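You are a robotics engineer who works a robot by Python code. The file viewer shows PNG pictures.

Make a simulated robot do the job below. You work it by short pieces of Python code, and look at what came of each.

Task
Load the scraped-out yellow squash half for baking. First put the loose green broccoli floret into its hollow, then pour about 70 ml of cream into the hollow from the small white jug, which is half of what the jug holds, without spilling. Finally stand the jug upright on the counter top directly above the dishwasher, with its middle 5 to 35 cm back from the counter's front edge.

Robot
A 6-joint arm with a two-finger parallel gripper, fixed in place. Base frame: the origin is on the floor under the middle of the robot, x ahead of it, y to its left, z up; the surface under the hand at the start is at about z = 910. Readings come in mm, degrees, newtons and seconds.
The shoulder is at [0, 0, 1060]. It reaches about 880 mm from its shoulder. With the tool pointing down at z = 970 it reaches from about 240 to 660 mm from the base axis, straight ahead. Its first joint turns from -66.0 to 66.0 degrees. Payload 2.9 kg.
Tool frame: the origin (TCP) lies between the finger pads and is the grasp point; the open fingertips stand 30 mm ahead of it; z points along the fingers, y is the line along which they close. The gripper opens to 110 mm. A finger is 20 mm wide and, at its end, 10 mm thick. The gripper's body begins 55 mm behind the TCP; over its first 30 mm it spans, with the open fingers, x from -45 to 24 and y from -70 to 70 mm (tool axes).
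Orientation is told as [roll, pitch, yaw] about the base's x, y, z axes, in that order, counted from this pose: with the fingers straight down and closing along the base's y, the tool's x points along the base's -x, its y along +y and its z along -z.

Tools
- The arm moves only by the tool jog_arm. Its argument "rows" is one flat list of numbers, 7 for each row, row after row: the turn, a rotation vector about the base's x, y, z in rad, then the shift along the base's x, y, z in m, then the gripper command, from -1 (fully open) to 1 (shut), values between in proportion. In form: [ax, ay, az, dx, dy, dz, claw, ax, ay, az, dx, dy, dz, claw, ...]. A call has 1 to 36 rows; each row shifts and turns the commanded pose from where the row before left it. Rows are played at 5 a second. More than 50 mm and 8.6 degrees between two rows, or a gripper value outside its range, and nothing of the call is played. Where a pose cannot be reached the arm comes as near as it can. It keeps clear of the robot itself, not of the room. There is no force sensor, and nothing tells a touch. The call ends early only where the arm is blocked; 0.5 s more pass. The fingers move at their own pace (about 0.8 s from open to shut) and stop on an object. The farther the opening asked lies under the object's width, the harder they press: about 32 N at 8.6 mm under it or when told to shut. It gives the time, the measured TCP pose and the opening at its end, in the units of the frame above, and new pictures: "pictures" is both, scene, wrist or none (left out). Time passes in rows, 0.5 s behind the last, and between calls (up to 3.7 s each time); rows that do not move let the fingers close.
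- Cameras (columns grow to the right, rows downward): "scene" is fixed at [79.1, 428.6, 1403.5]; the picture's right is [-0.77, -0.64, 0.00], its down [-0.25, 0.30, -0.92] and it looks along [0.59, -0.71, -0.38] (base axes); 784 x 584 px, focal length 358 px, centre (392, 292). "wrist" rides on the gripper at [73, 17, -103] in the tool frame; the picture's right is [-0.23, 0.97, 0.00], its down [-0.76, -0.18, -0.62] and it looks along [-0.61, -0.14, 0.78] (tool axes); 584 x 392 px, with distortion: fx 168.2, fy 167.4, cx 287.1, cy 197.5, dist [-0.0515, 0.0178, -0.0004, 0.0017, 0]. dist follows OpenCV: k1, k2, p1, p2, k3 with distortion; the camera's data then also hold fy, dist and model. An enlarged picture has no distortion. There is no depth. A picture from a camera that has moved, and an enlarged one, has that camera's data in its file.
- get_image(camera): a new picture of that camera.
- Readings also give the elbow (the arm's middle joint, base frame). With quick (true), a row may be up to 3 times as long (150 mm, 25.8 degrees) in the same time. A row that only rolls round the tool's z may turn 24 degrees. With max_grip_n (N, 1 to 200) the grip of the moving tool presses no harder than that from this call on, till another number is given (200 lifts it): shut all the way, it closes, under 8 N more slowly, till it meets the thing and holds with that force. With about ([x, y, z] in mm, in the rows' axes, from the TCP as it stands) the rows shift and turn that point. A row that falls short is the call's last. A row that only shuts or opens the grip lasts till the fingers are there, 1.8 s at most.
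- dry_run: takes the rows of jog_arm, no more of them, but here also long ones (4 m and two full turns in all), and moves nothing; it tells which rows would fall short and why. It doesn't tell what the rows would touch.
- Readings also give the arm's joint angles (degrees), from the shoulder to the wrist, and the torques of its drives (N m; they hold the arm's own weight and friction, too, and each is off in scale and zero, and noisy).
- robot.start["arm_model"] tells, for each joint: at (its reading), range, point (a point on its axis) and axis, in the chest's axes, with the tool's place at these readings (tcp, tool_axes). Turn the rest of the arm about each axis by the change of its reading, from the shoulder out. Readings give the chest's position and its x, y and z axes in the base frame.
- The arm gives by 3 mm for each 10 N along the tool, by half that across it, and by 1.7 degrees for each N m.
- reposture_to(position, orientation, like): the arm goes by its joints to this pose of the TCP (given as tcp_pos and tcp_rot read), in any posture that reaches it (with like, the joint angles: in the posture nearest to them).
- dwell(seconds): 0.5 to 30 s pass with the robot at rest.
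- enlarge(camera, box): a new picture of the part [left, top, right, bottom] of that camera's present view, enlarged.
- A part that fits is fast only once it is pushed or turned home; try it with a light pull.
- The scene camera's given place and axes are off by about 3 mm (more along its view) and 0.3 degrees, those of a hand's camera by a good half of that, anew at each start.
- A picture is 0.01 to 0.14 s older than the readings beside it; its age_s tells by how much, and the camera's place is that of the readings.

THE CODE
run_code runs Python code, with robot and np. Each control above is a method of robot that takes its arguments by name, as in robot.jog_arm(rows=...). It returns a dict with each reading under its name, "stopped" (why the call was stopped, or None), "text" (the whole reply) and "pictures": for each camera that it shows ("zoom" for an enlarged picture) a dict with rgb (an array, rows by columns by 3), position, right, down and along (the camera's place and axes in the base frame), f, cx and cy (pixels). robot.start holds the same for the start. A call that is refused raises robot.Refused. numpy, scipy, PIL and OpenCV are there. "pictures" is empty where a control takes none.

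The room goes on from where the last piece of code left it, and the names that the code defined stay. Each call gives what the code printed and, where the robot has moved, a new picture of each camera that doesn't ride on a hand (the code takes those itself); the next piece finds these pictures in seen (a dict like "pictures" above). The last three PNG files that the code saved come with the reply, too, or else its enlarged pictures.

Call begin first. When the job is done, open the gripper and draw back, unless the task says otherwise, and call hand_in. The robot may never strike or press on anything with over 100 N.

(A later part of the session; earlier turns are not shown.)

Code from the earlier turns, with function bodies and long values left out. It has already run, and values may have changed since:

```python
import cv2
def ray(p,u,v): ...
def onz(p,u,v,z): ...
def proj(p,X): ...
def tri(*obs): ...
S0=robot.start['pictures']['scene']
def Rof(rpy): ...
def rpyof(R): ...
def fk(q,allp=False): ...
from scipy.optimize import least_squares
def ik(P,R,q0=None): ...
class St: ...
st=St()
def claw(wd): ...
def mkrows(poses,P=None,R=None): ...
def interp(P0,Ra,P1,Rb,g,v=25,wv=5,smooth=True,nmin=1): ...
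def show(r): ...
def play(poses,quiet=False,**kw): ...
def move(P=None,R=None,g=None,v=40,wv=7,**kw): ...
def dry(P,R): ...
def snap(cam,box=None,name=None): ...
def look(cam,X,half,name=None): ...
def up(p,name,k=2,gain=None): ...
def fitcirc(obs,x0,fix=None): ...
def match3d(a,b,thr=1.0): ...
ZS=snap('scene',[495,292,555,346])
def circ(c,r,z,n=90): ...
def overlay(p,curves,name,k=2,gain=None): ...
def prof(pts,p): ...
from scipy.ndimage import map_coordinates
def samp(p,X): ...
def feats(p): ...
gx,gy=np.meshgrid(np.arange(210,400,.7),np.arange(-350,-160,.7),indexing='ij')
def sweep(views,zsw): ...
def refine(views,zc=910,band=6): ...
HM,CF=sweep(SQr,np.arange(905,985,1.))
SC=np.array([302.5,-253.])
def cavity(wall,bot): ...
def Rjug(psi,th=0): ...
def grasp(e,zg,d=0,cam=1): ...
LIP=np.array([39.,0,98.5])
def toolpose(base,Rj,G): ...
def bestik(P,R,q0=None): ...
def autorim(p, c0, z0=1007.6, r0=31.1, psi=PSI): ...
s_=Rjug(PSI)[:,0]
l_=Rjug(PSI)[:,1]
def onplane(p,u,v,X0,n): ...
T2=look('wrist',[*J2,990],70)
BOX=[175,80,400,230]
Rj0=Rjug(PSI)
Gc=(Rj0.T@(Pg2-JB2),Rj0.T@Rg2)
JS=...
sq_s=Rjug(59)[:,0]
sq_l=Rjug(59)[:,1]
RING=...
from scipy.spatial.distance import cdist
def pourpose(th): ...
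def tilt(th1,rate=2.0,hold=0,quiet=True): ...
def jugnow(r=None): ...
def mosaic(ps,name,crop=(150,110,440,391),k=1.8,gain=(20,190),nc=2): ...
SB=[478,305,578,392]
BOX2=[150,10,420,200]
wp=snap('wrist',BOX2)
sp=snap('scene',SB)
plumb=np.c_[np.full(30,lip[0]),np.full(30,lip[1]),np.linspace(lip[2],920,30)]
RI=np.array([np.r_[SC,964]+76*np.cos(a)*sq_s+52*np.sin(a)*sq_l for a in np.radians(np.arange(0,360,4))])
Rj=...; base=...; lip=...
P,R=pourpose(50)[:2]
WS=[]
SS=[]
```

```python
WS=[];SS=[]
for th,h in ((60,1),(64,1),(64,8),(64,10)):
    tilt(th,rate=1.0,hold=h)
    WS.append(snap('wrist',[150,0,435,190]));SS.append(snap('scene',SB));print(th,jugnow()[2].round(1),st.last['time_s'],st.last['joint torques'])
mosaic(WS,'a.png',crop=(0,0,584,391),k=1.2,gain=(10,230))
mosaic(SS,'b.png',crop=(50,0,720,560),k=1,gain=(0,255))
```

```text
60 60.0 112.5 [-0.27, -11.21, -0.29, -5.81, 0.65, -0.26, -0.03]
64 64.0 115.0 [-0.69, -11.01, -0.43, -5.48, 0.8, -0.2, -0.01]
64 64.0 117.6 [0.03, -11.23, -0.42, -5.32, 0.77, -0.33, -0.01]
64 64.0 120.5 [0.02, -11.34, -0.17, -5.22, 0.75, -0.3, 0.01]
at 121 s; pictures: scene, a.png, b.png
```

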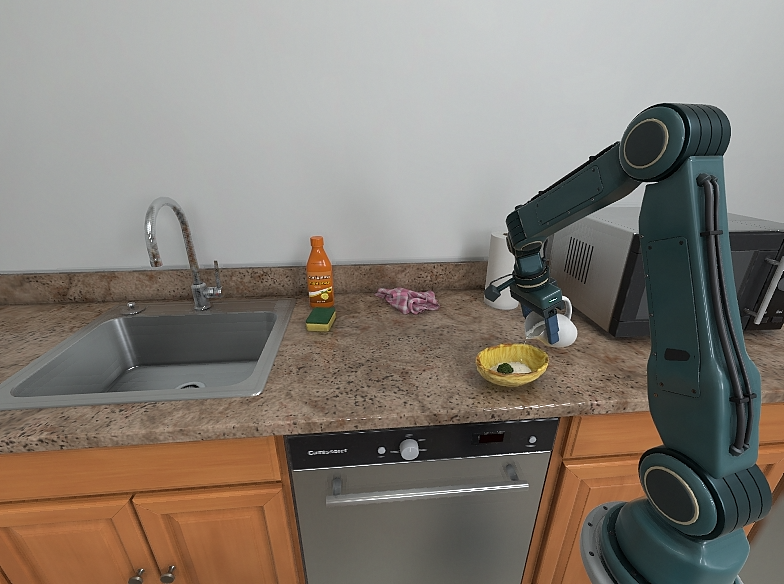

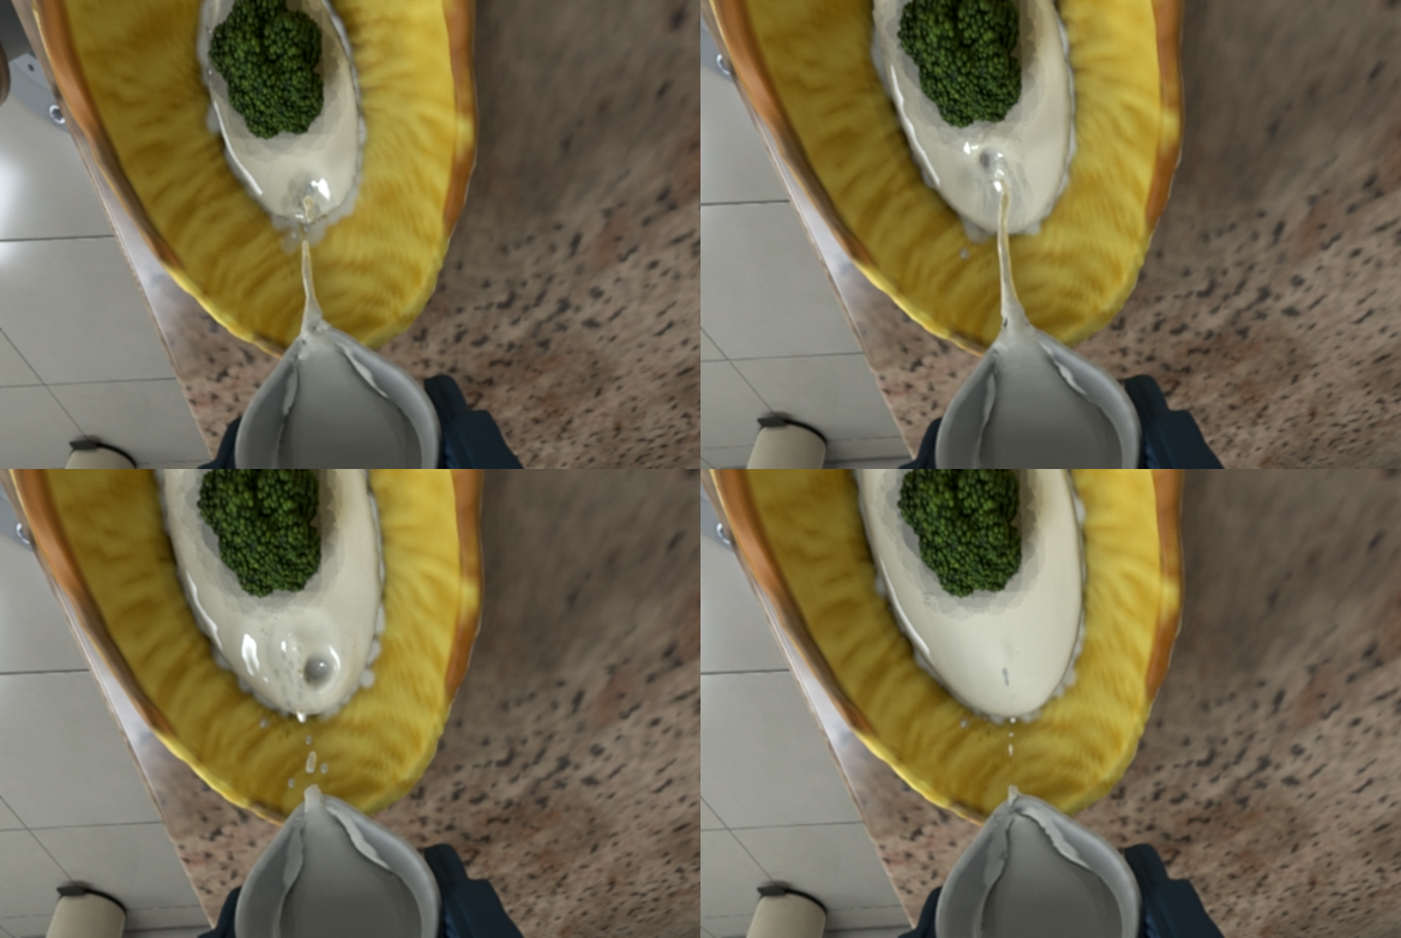

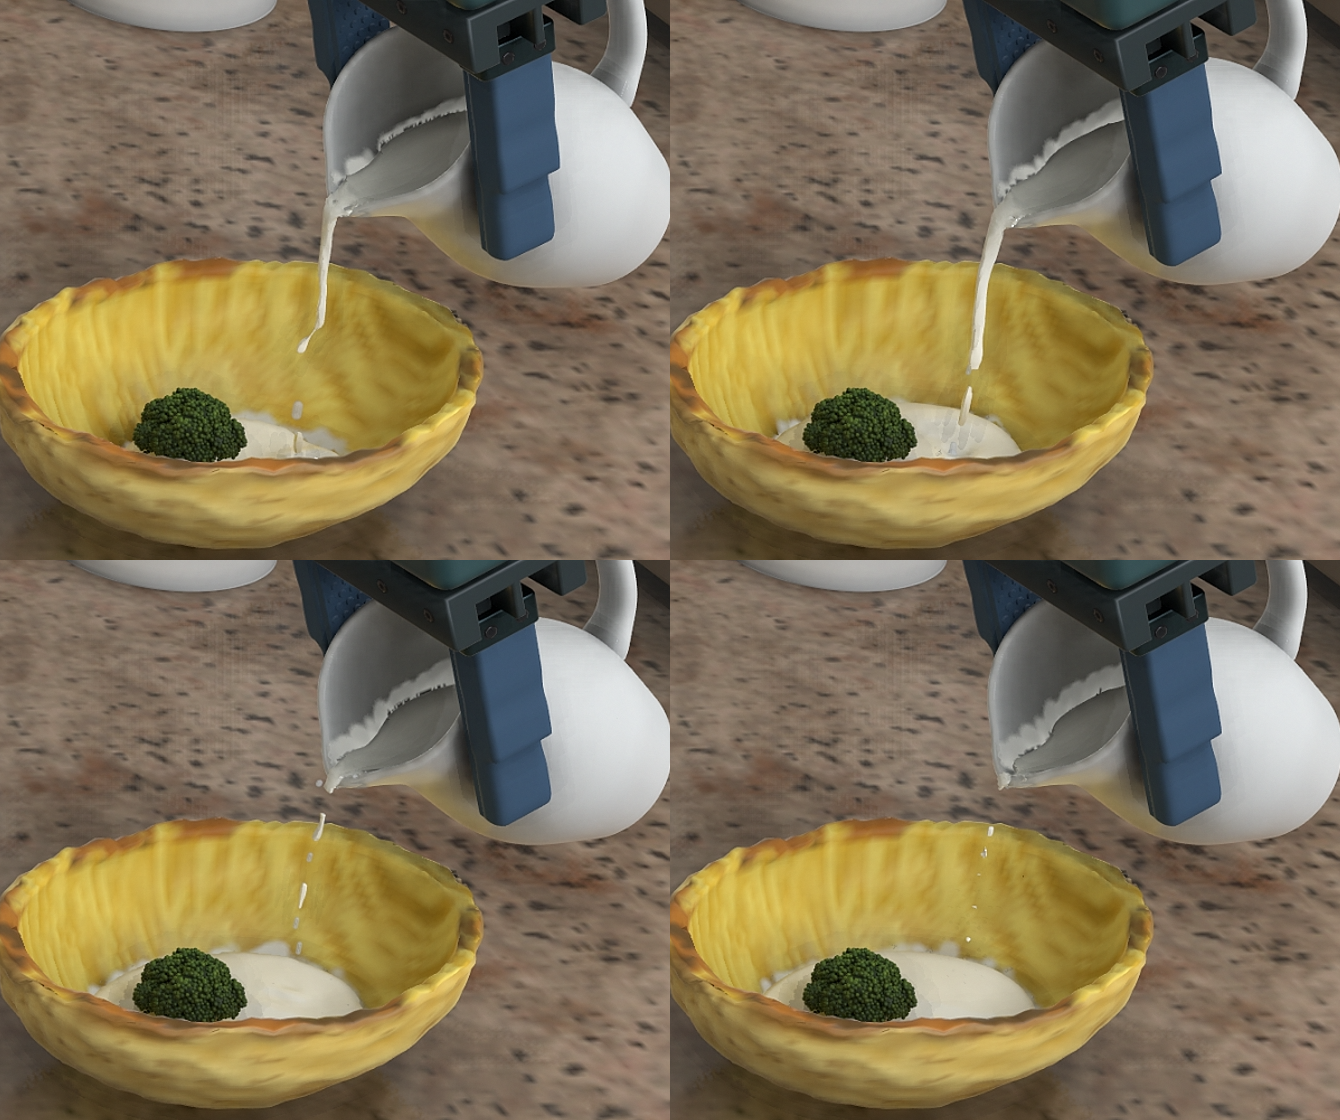

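```python
tilt(44,rate=2.5,hold=8)
PW=snap('wrist',[140,0,425,190]);PS=snap('scene',[468,332,558,398])
# smooth model of the hollow
u_=(gx-SC[0])*sq_s[0]+(gy-SC[1])*sq_s[1];v_=(gx-SC[0])*sq_l[0]+(gy-SC[1])*sq_l[1]
rho=np.hypot(u_/76,v_/52)
m=(rho<.86)&(CF>.45)&(HM<948)
def basis(u,v):
    a=u/76;b=v/52
    return np.stack([a**i*b**j for i in range(7) for j in range(7-i) if (i+j<=4 or (i%2==0 and j%2==0))],-1)
A=basis(u_[m],v_[m]);y=HM[m];wt=np.ones(len(y))
for it in range(15):
    co=np.linalg.lstsq(A*wt[:,None],y*wt,rcond=None)[0];res=A@co-y;wt=1/np.sqrt(1+(res/1.0)**2)
print(m.sum(),np.median(abs(res)))
HF=basis(u_,v_)@co;HF[rho>.95]=970
def vol(L): return np.clip(L-HF,0,None).sum()*.49/1000
print([(L,round(vol(L),1)) for L in range(926,946,2)])
def contour(L):
    cs,_=cv2.findContours((HF<L).astype('uint8'),cv2.RETR_EXTERNAL,cv2.CHAIN_APPROX_NONE);c=max(cs,key=len)[::4,0]
    return np.c_[gx[c[:,1],c[:,0]],gy[c[:,1],c[:,0]],np.full(len(c),L)]
cs=[(contour(L),col) for L,col in [(928,'red'),(932,'blue'),(936,'magenta')]]
overlay(PW,cs,'a.png',2)
PSc=dict(PS);PSc['cx']+=25/1.6*PS['f']/ZS['f'];PSc['cy']-=27/1.6*PS['f']/ZS['f']
overlay(PSc,cs,'b.png',1.5)
```

```text
17428 0.5065102749117045
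[(926, np.float64(29.4)), (928, np.float64(40.3)), (930, np.float64(52.4)), (932, np.float64(65.9)), (934, np.float64(80.7)), (936, np.float64(96.9)), (938, np.float64(114.8)), (940, np.float64(134.5)), (942, np.float64(155.3)), (944, np.float64(177.0))]
at 127 s; pictures: scene, a.png, b.png
```

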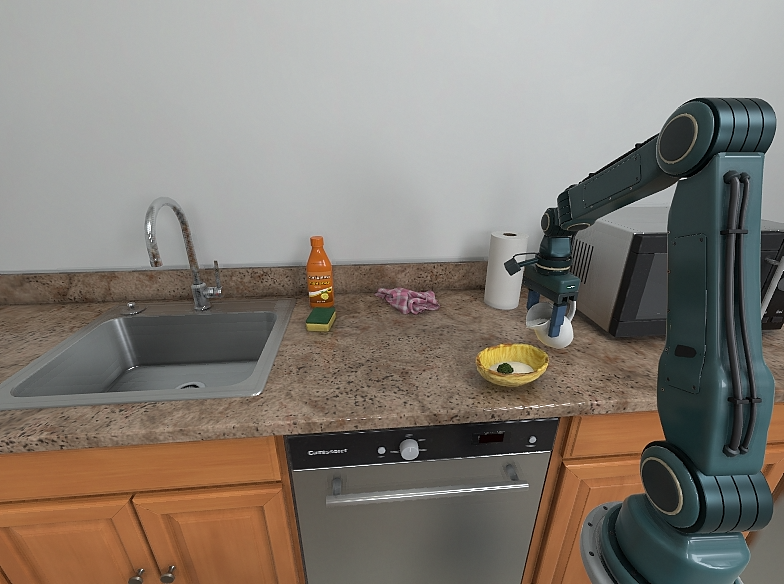

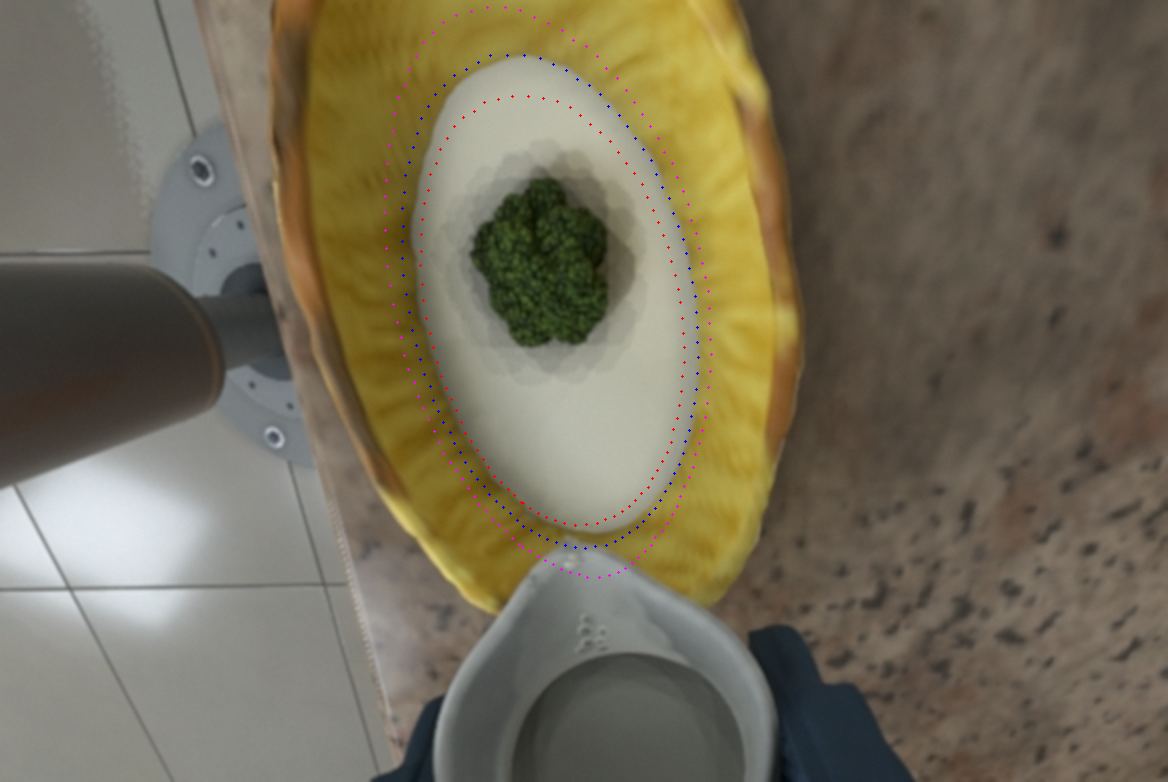

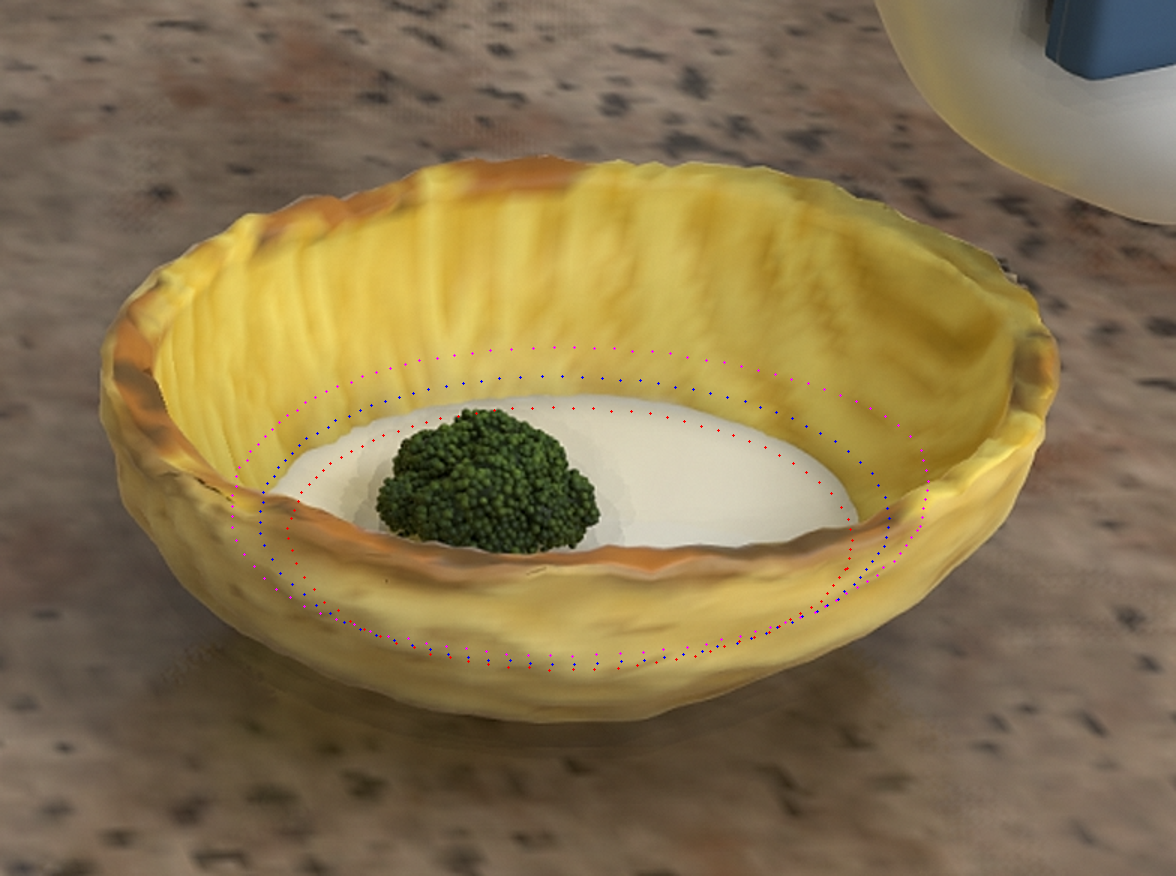

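```python
def pool(p,name=None):
    a=cv2.GaussianBlur(p['rgb'].astype(float),(0,0),.7);yel=(a[...,1]-a[...,2])/(a[...,1]+1)
    pts=[]
    for t in np.radians(np.arange(0,360,5)):
        k=np.arange(.55,.95,.003);uu=76*k*np.cos(t);vv=52*k*np.sin(t)
        X=np.r_[SC,0]+uu[:,None]*sq_s+vv[:,None]*sq_l;X[:,2]=basis(uu,vv)@co
        uv=proj(p,X)
        if uv.min()<2 or uv[:,1].max()>p['rgb'].shape[0]-2: continue
        y=map_coordinates(yel,[uv[:,1]-.5,uv[:,0]-.5],order=1);i=np.argmax(y>.42)
        if i>0: pts.append(np.r_[X[i],t])
    pts=np.array(pts);A=np.c_[np.ones(len(pts)),np.cos(pts[:,3]),np.sin(pts[:,3])]
    s=least_squares(lambda x:A@x-pts[:,2],[930,0,0],loss='soft_l1',f_scale=.4)
    print('n',len(pts),'level',np.round(s.x,2).tolist(),'res',np.median(abs(s.fun)).round(2),'vol',round(vol(s.x[0]),1))
    if name: overlay(p,[(pts[:,:3],'red')],name,2)
    return s.x[0]
pool(PW)
tilt(58,rate=2.0)
tilt(64,rate=1.2)
tilt(67.5,rate=0.8,hold=1);SS=[snap('scene',SB)]
tilt(67.5,hold=8);SS.append(snap('scene',SB))
tilt(67.5,hold=10);SS.append(snap('scene',SB));print(jugnow()[2])
tilt(44,rate=2.5,hold=8);SS.append(snap('scene',SB))
mosaic(SS,'b.png',crop=(50,0,720,560),k=1,gain=(0,255))
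robot.dwell(seconds=2)
PW2=snap('wrist',[140,0,425,190]);pool(PW2,'a.png')
```

```text
n 60 level [930.76, 0.6, -2.03] res 0.17 vol 57.4
67.30006310495521
n 55 level [933.24, -0.12, -1.31] res 0.36 vol 74.9
at 145 s; pictures: scene, b.png, a.png
```

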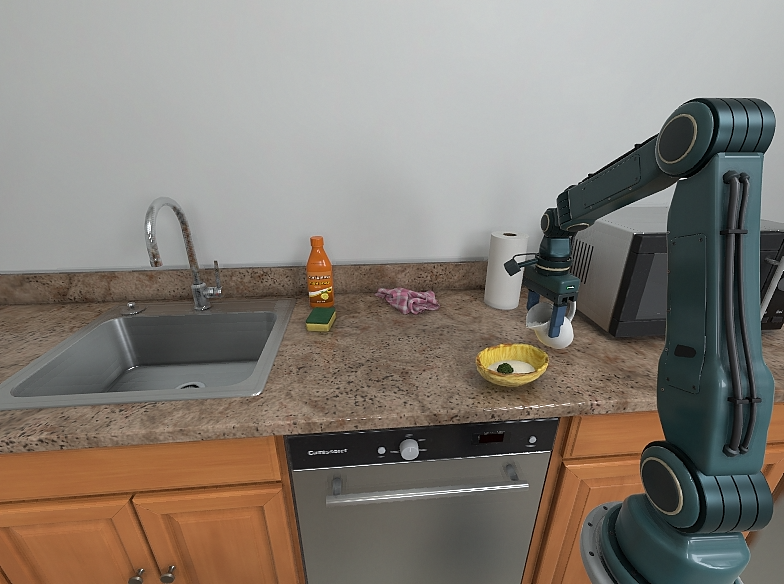

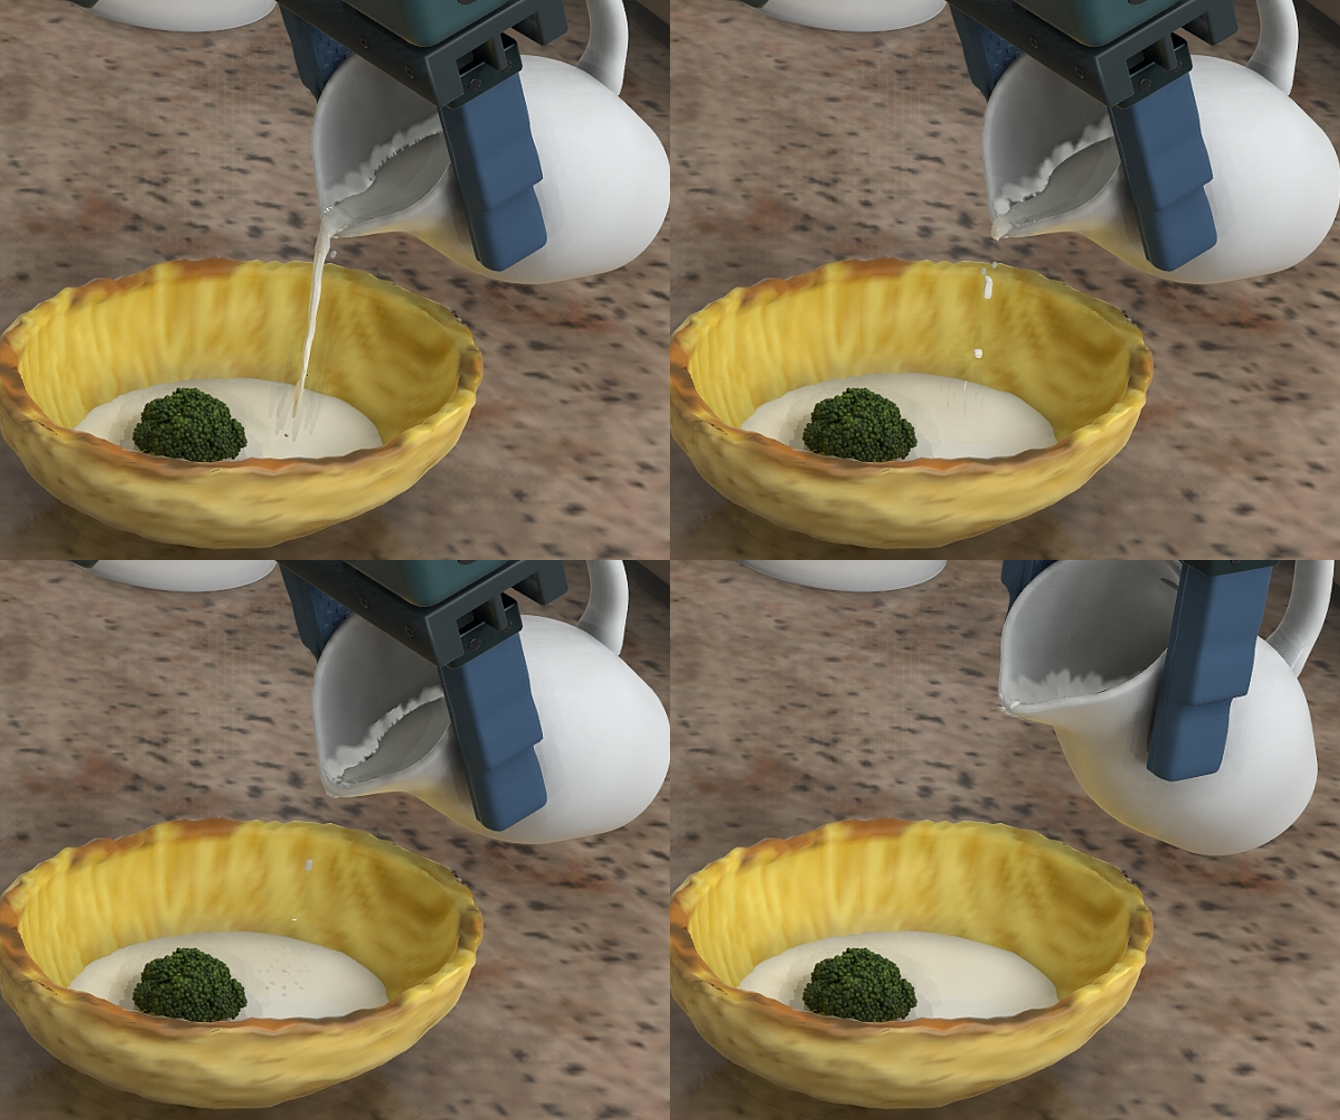

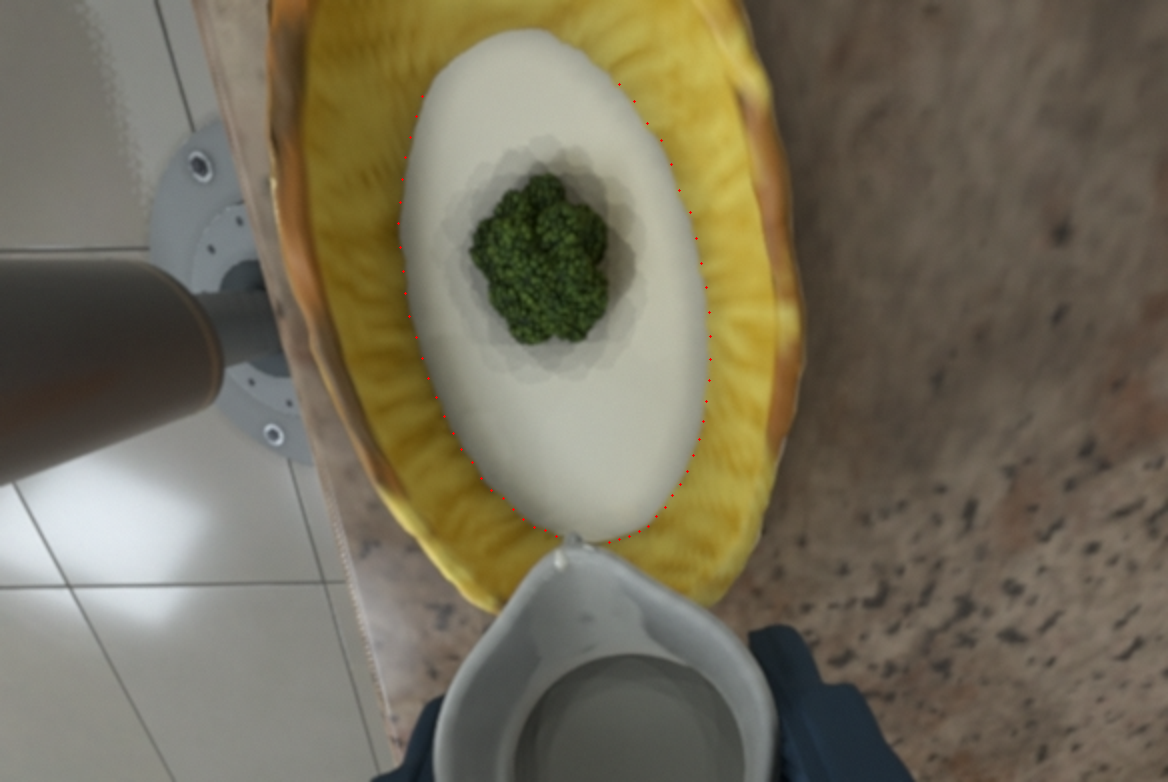

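```python
tilt(15,rate=3,hold=5)
robot.dwell(seconds=3)
e_=np.array([1,1,0])/2**.5;n_=np.array([1,-1,0])/2**.5
for nm,uv,zz in [('dw left',(285,436),872),('dw right',(559,418),872),('edge',(100,440),910),('edge',(275,424),910),('edge',(560,406),910)]:
    X=onz(S0,*uv,zz);print(nm,X,'along',round(X@e_),'back',round(X@n_))
for uv in [(222,2),(212,200),(195,500),(175,780)]:
    X=onz(T2,uv[0]/2,uv[1]/2,905);print('edge wrist',round(X@e_),round(X@n_))
FIN=np.array([495,-165.]);print('target',np.r_[FIN,0]@e_,np.r_[FIN,0]@n_)
Pf,Rf=toolpose(np.r_[FIN,910],Rj0,Gc)
move(Pf+[0,0,85],Rf,v=18,wv=3)
move(Pf+[0,0,10],v=14)
K2=snap('wrist',BOX);up(K2,'a.png',1.5)
print(autorim(K2,FIN,z0=1017.6))
look('scene',[*FIN,980],55,'b.png');
```

```text
dw left [586.2 146.7 872. ] along 518 back 311
dw right [ 187.3 -249.2  872. ] along -44 back 309
edge [798.1 385.1 910. ] along 837 back 292
edge [590.3 161.1 910. ] along 531 back 304
edge [ 188.6 -238.   910. ] along -35 back 302
edge wrist 393 308
edge wrist 324 309
edge wrist 222 310
edge wrist 131 309
target 233.3452377915607 466.6904755831213
t 156.5 pos [492.7, -167.4, 1083.0] rot [0.4, 42.9, -122.5] w 62.2 q [40.4, 37.2, 0.0, 80.8, -68.3, 43.4, 139.6] stopped None
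t 158.6 pos [494.7, -167.0, 1007.6] rot [0.5, 42.9, -122.5] w 62.2 q [39.8, 41.6, 0.0, 88.3, -58.8, 37.8, 125.8] stopped None
(array([ 497.3, -163.5,   31.5]), 42)
at 159 s; pictures: scene, a.png, b.png
```

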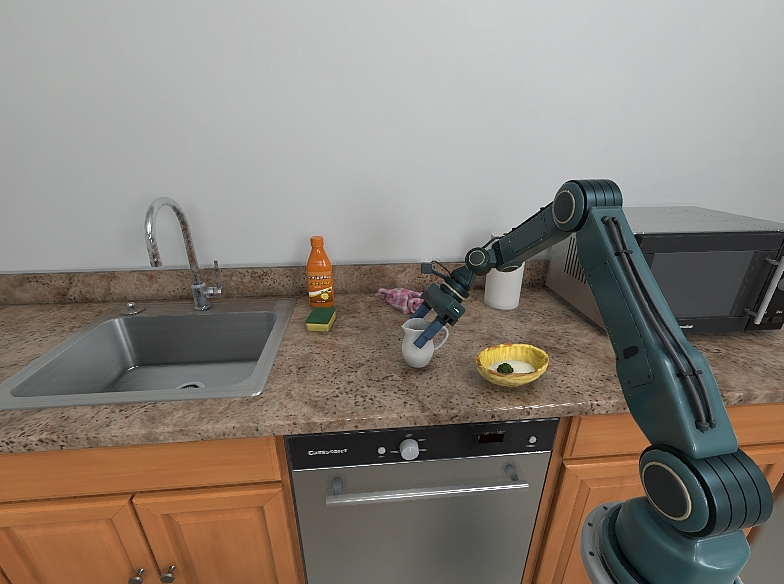

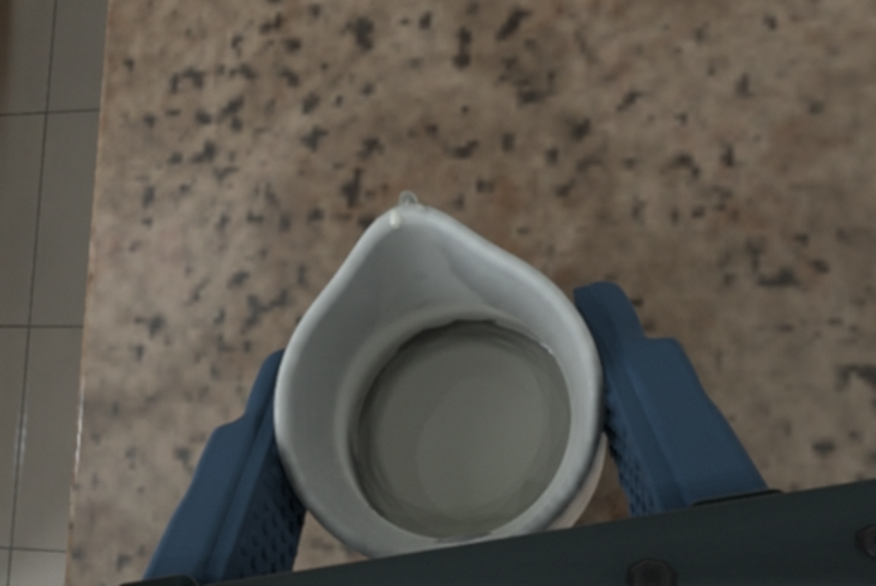

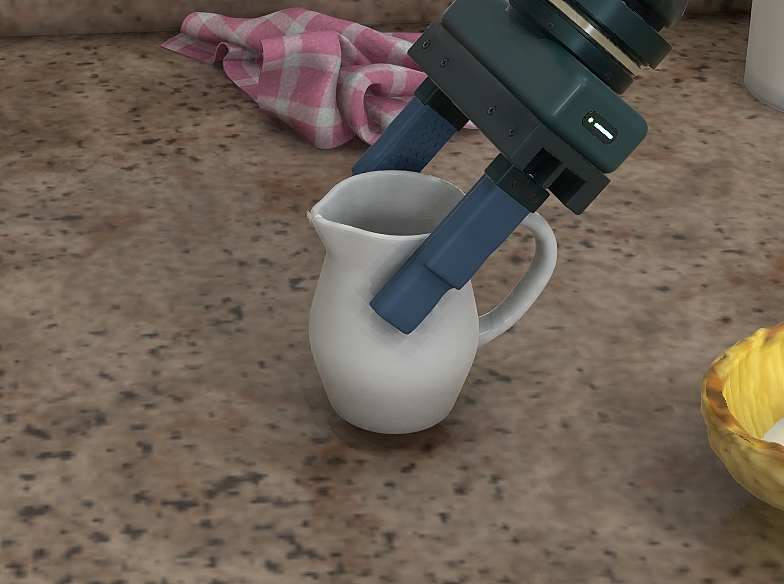

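```python
r=move(Pf+[0,0,-0.5],v=3);print(r['joint torques'])
play([(st.P,st.R,claw(w_)) for w_ in (45,55,60,64,70,80,95,95)])
move(st.P-55*st.R[:,2]+[0,0,15],v=15)
move(st.P+[0,0,30],v=20)
FV=[]
for P,yw in [([*(FIN+[0,0]),1080],-100),([*(FIN+[-5,0]),1075],-20),([*(FIN+[-35,15]),1075],-20),([*(FIN+[15,-5]),1075],-20)]:
    move(P,Rof([0,0,yw]),v=30,wv=6,quiet=True);robot.dwell(seconds=.5);FV.append(look('wrist',[*FIN,975],55))
for p in FV:
    c,n=autorim(p,FIN+[1,1]);dv=c[:2]-p['position'][:2];a0=np.arctan2(dv[1],dv[0]);zz=np.arange(965,920,-.5)
    pr_=np.mean([samp(p,np.c_[np.full(len(zz),c[0]+33*np.cos(a0+da)),np.full(len(zz),c[1]+33*np.sin(a0+da)),zz]) for da in np.radians([-6,-3,0,3,6])],0)
    print(c,n,'slope',round((np.linalg.norm(dv)+33)/(p['position'][2]-943),2),'min at',zz[pr_.argmin()])
    print(' '.join(f'{z_:.0f}:{v:.0f}' for z_,v in list(zip(zz,pr_))[::2]))
mosaic(FV,'a.png',crop=(100,20,480,380),k=1.7,gain=(20,200))
```

```text
t 160.0 pos [494.7, -166.6, 998.5] rot [0.4, 42.9, -122.5] w 62.2 q [39.8, 42.3, 0.0, 88.9, -57.9, 37.1, 124.4] stopped None
[-0.53, -15.43, -0.38, -4.31, -1.16, -0.76, -0.05]
t 162.8 pos [495.0, -166.3, 998.2] rot [0.5, 42.9, -122.5] w 95.0 q [39.7, 42.4, 0.0, 88.9, -57.8, 37.0, 124.3] stopped None
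t 164.6 pos [471.7, -199.7, 1053.8] rot [0.5, 42.9, -122.4] w 95.0 q [44.6, 39.3, 0.0, 83.3, -67.0, 43.6, 132.5] stopped None
t 165.5 pos [473.5, -199.5, 1084.6] rot [0.5, 42.9, -122.4] w 95.0 q [44.8, 38.3, 0.0, 79.0, -72.1, 45.6, 139.5] stopped None
[ 496.9 -164.6   31.4] 42 slope 0.44 min at 946.5
965:83 964:82 963:82 962:81 961:81 960:80 959:78 958:76 957:73 956:70 955:66 954:61 953:56 952:52 951:47 950:42 949:38 948:34 947:31 946:32 945:36 944:38 943:40 942:43 941:46 940:49 939:50 938:52 937:53 936:55 935:58 934:60 933:63 932:67 931:70 930:74 929:76 928:78 927:80 926:82 925:83 924:84 923:84 922:85 921:85
[ 494.3 -160.8   34.4] 25 slope 0.46 min at 953.0
965:94 964:92 963:88 962:85 961:81 960:77 959:71 958:66 957:61 956:56 955:51 954:47 953:45 952:48 951:55 950:57 949:58 948:60 947:62 946:64 945:65 944:67 943:69 942:71 941:74 940:78 939:82 938:85 937:88 936:91 935:93 934:95 933:97 932:97 931:97 930:97 929:97 928:96 927:97 926:97 925:97 924:97 923:97 922:97 921:97
[ 497.5 -162.    31.1] 33 slope 0.62 min at 945.0
965:96 964:94 963:93 962:91 961:90 960:87 959:85 958:84 957:82 956:79 955:76 954:73 953:70 952:66 951:61 950:57 949:53 948:49 947:45 946:41 945:39 944:43 943:47 942:50 941:55 940:59 939:61 938:63 937:65 936:68 935:71 934:75 933:79 932:83 931:87 930:90 929:92 928:93 927:94 926:95 925:96 924:95 923:95 922:96 921:96
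[ 495.3 -163.    31.2] 28 slope 0.39 min at 947.0
965:112 964:111 963:109 962:107 961:105 960:103 959:101 958:99 957:96 956:92 955:87 954:81 953:74 952:67 951:60 950:55 949:49 948:45 947:43 946:47 945:54 944:58 943:58 942:58 941:58 940:59 939:60 938:60 937:62 936:63 935:65 934:68 933:71 932:74 931:78 930:81 929:85 928:87 927:89 926:90 925:92 924:94 923:94 922:95 921:95
at 177 s; pictures: scene, a.png
```

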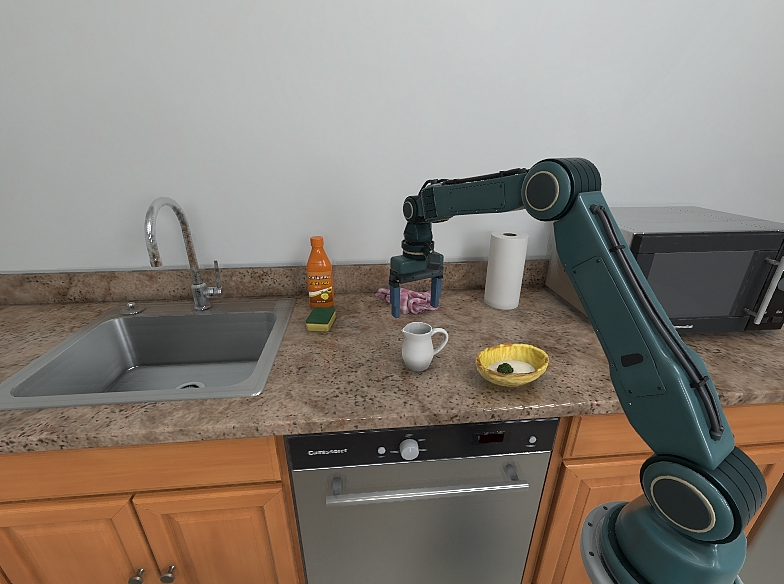

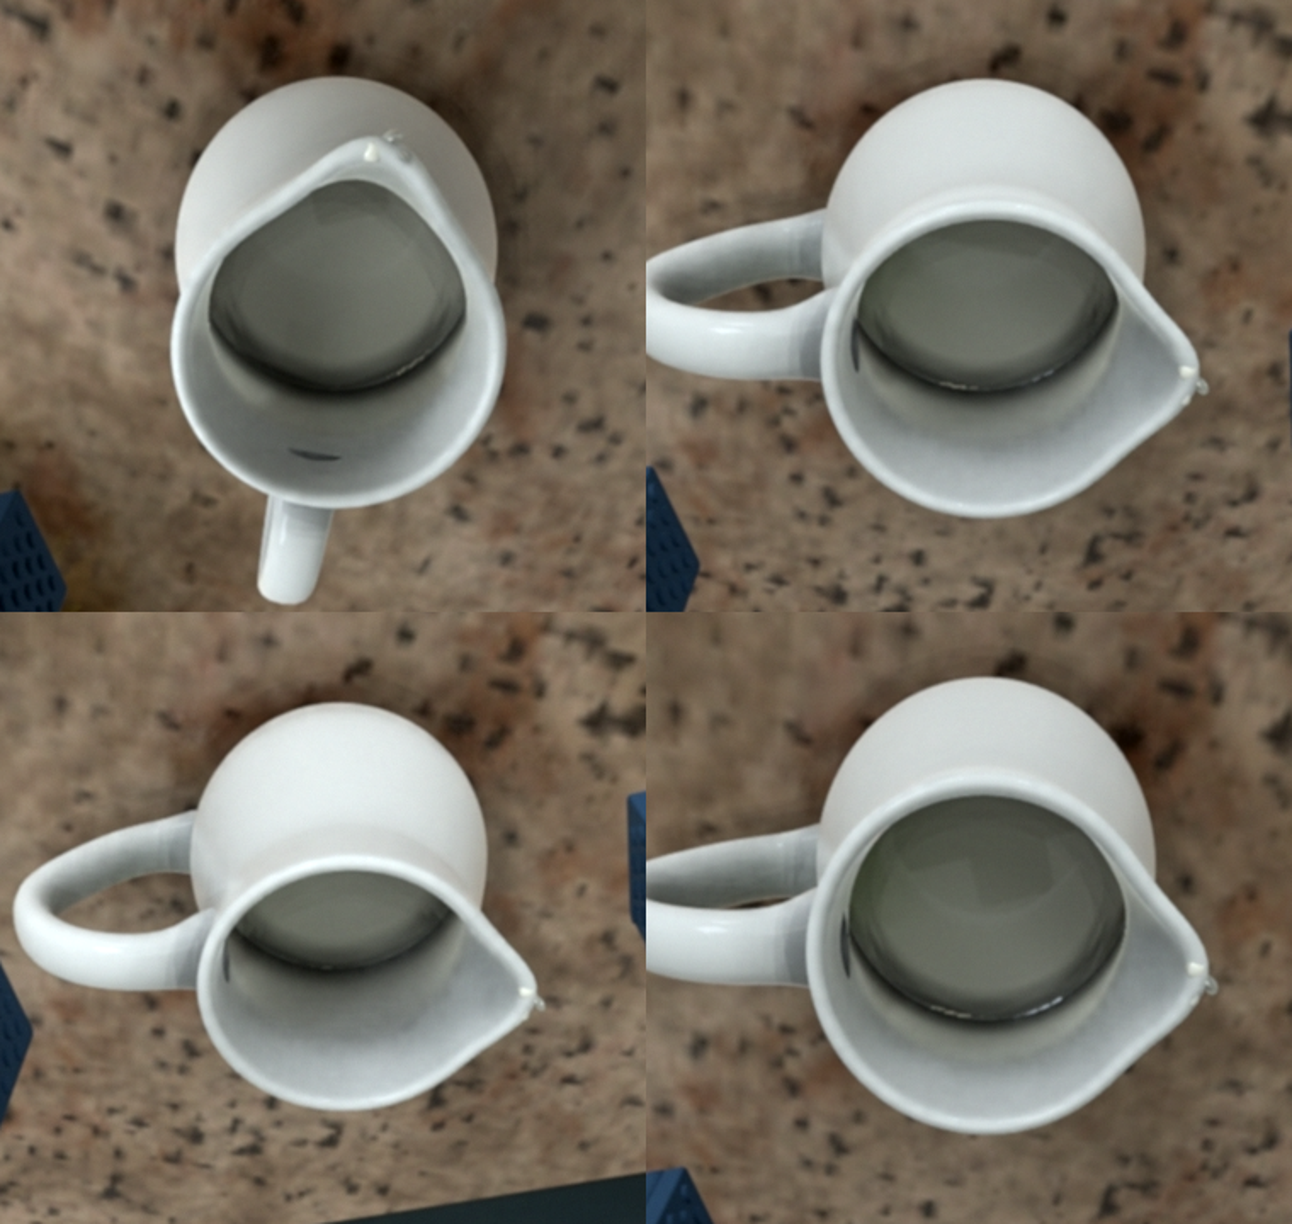

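```python
move([430,-240,1110],Rof([0,0,-35]),g=-1)
move([350,-290,1085],Rof([0,0,-40]));robot.dwell(seconds=.5)
F1=look('wrist',[297,-247,945],80);pool(F1,'a.png')
move([310,-290,1130],Rof([0,0,-45]));robot.dwell(seconds=.5)
F2=look('wrist',[297,-247,945],70);pool(F2)
F3=look('wrist',[297,-267,930],120);up(F3,'b.png',2)
move([353,-129,1270],Rof([0,0,0]))
snap('scene',[385,295,585,415],'c.png');
c=np.array([496.6,-163.2,0]);print('jug along',c@e_,'(dishwasher -44..518)  back from edge',c@n_-308)
```

```text
t 178.1 pos [428.3, -239.9, 1110.8] rot [0.1, -0.3, -34.6] w 110.0 q [29.3, 25.3, 0.0, 82.4, -0.2, 71.9, 5.5] stopped None
t 179.5 pos [349.1, -290.0, 1085.1] rot [-0.1, -0.3, -39.8] w 110.0 q [39.7, 20.9, 0.0, 94.2, 0.3, 64.6, -0.2] stopped None
n 72 level [933.23, 1.18, -0.07] res 0.33 vol 74.8
t 181.0 pos [309.0, -290.5, 1130.9] rot [0.4, -0.1, -45.1] w 110.0 q [43.5, 14.5, 0.0, 94.9, -0.9, 70.6, 2.3] stopped None
n 72 level [933.08, 1.59, -0.16] res 0.34 vol 73.7
t 184.0 pos [353.2, -128.6, 1270.9] rot [-0.2, 0.0, 0.1] w 110.0 q [20.3, 5.7, 0.0, 80.6, -1.9, 93.7, -18.5] stopped None
jug along 235.74940084759496 (dishwasher -44..518)  back from edge 158.54905422688404
at 184 s; pictures: scene, a.png, b.png, c.png
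```

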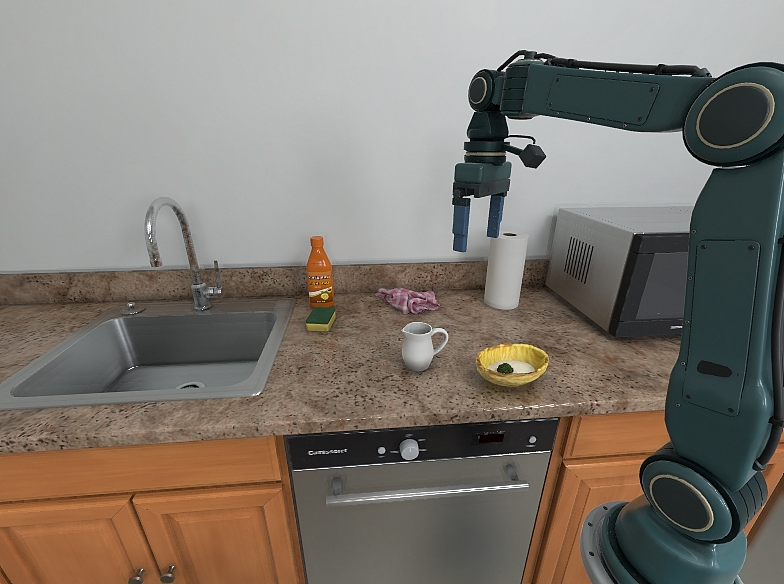

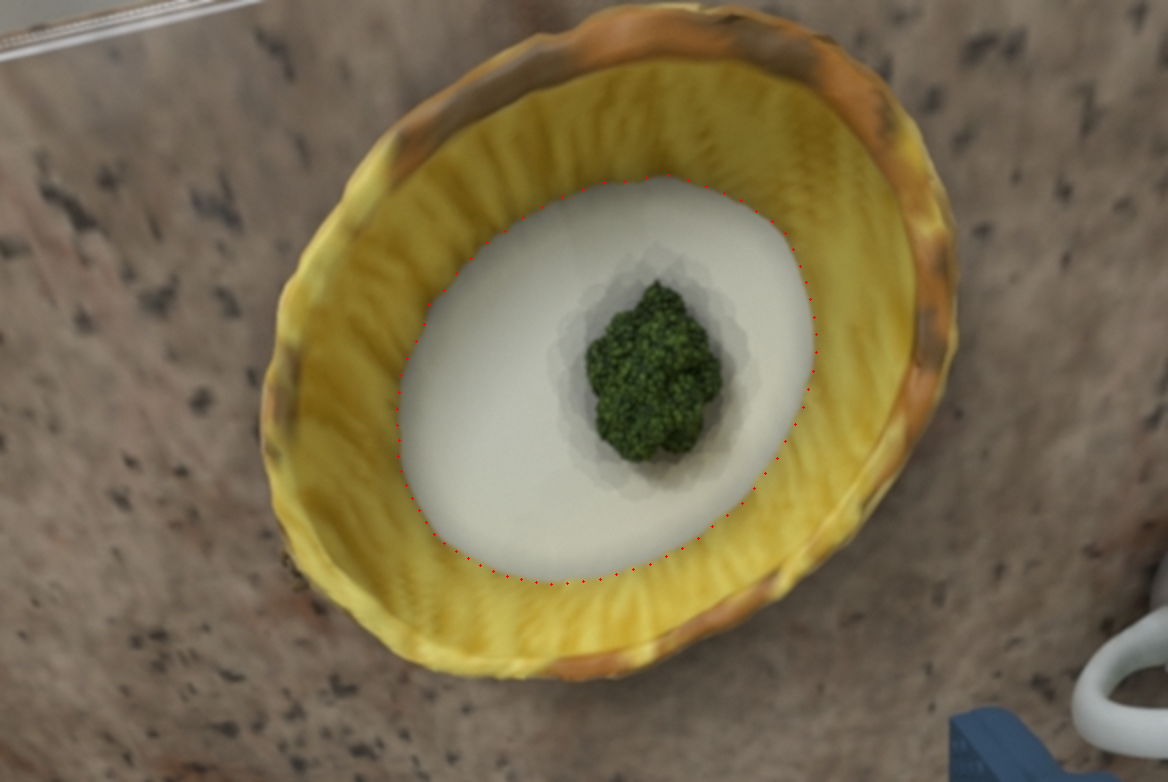

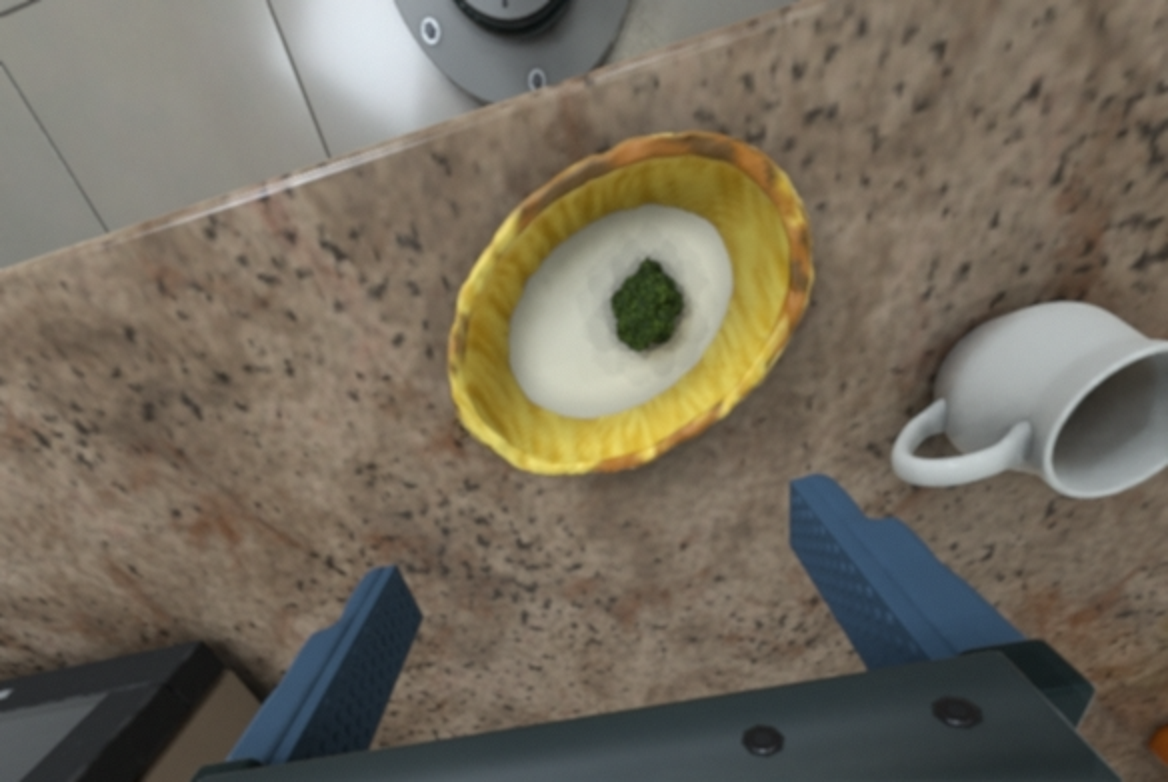

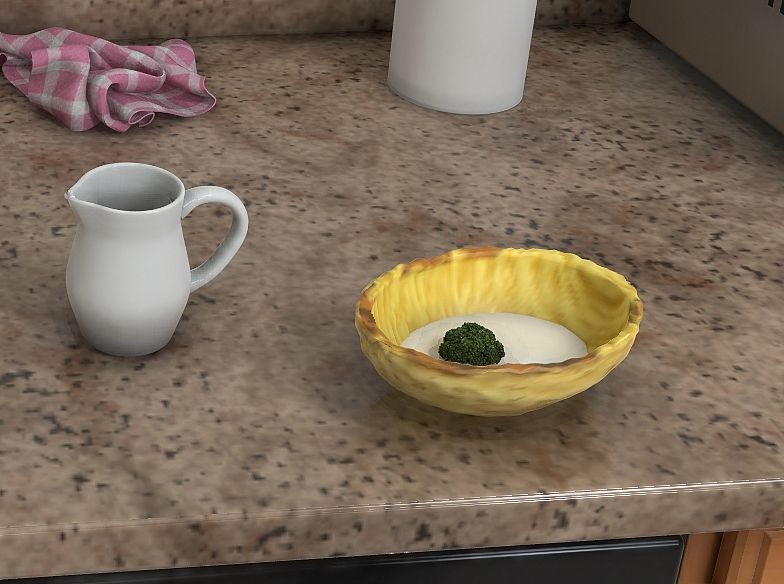

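Request:
hand_in()

```text
Handed in.
```

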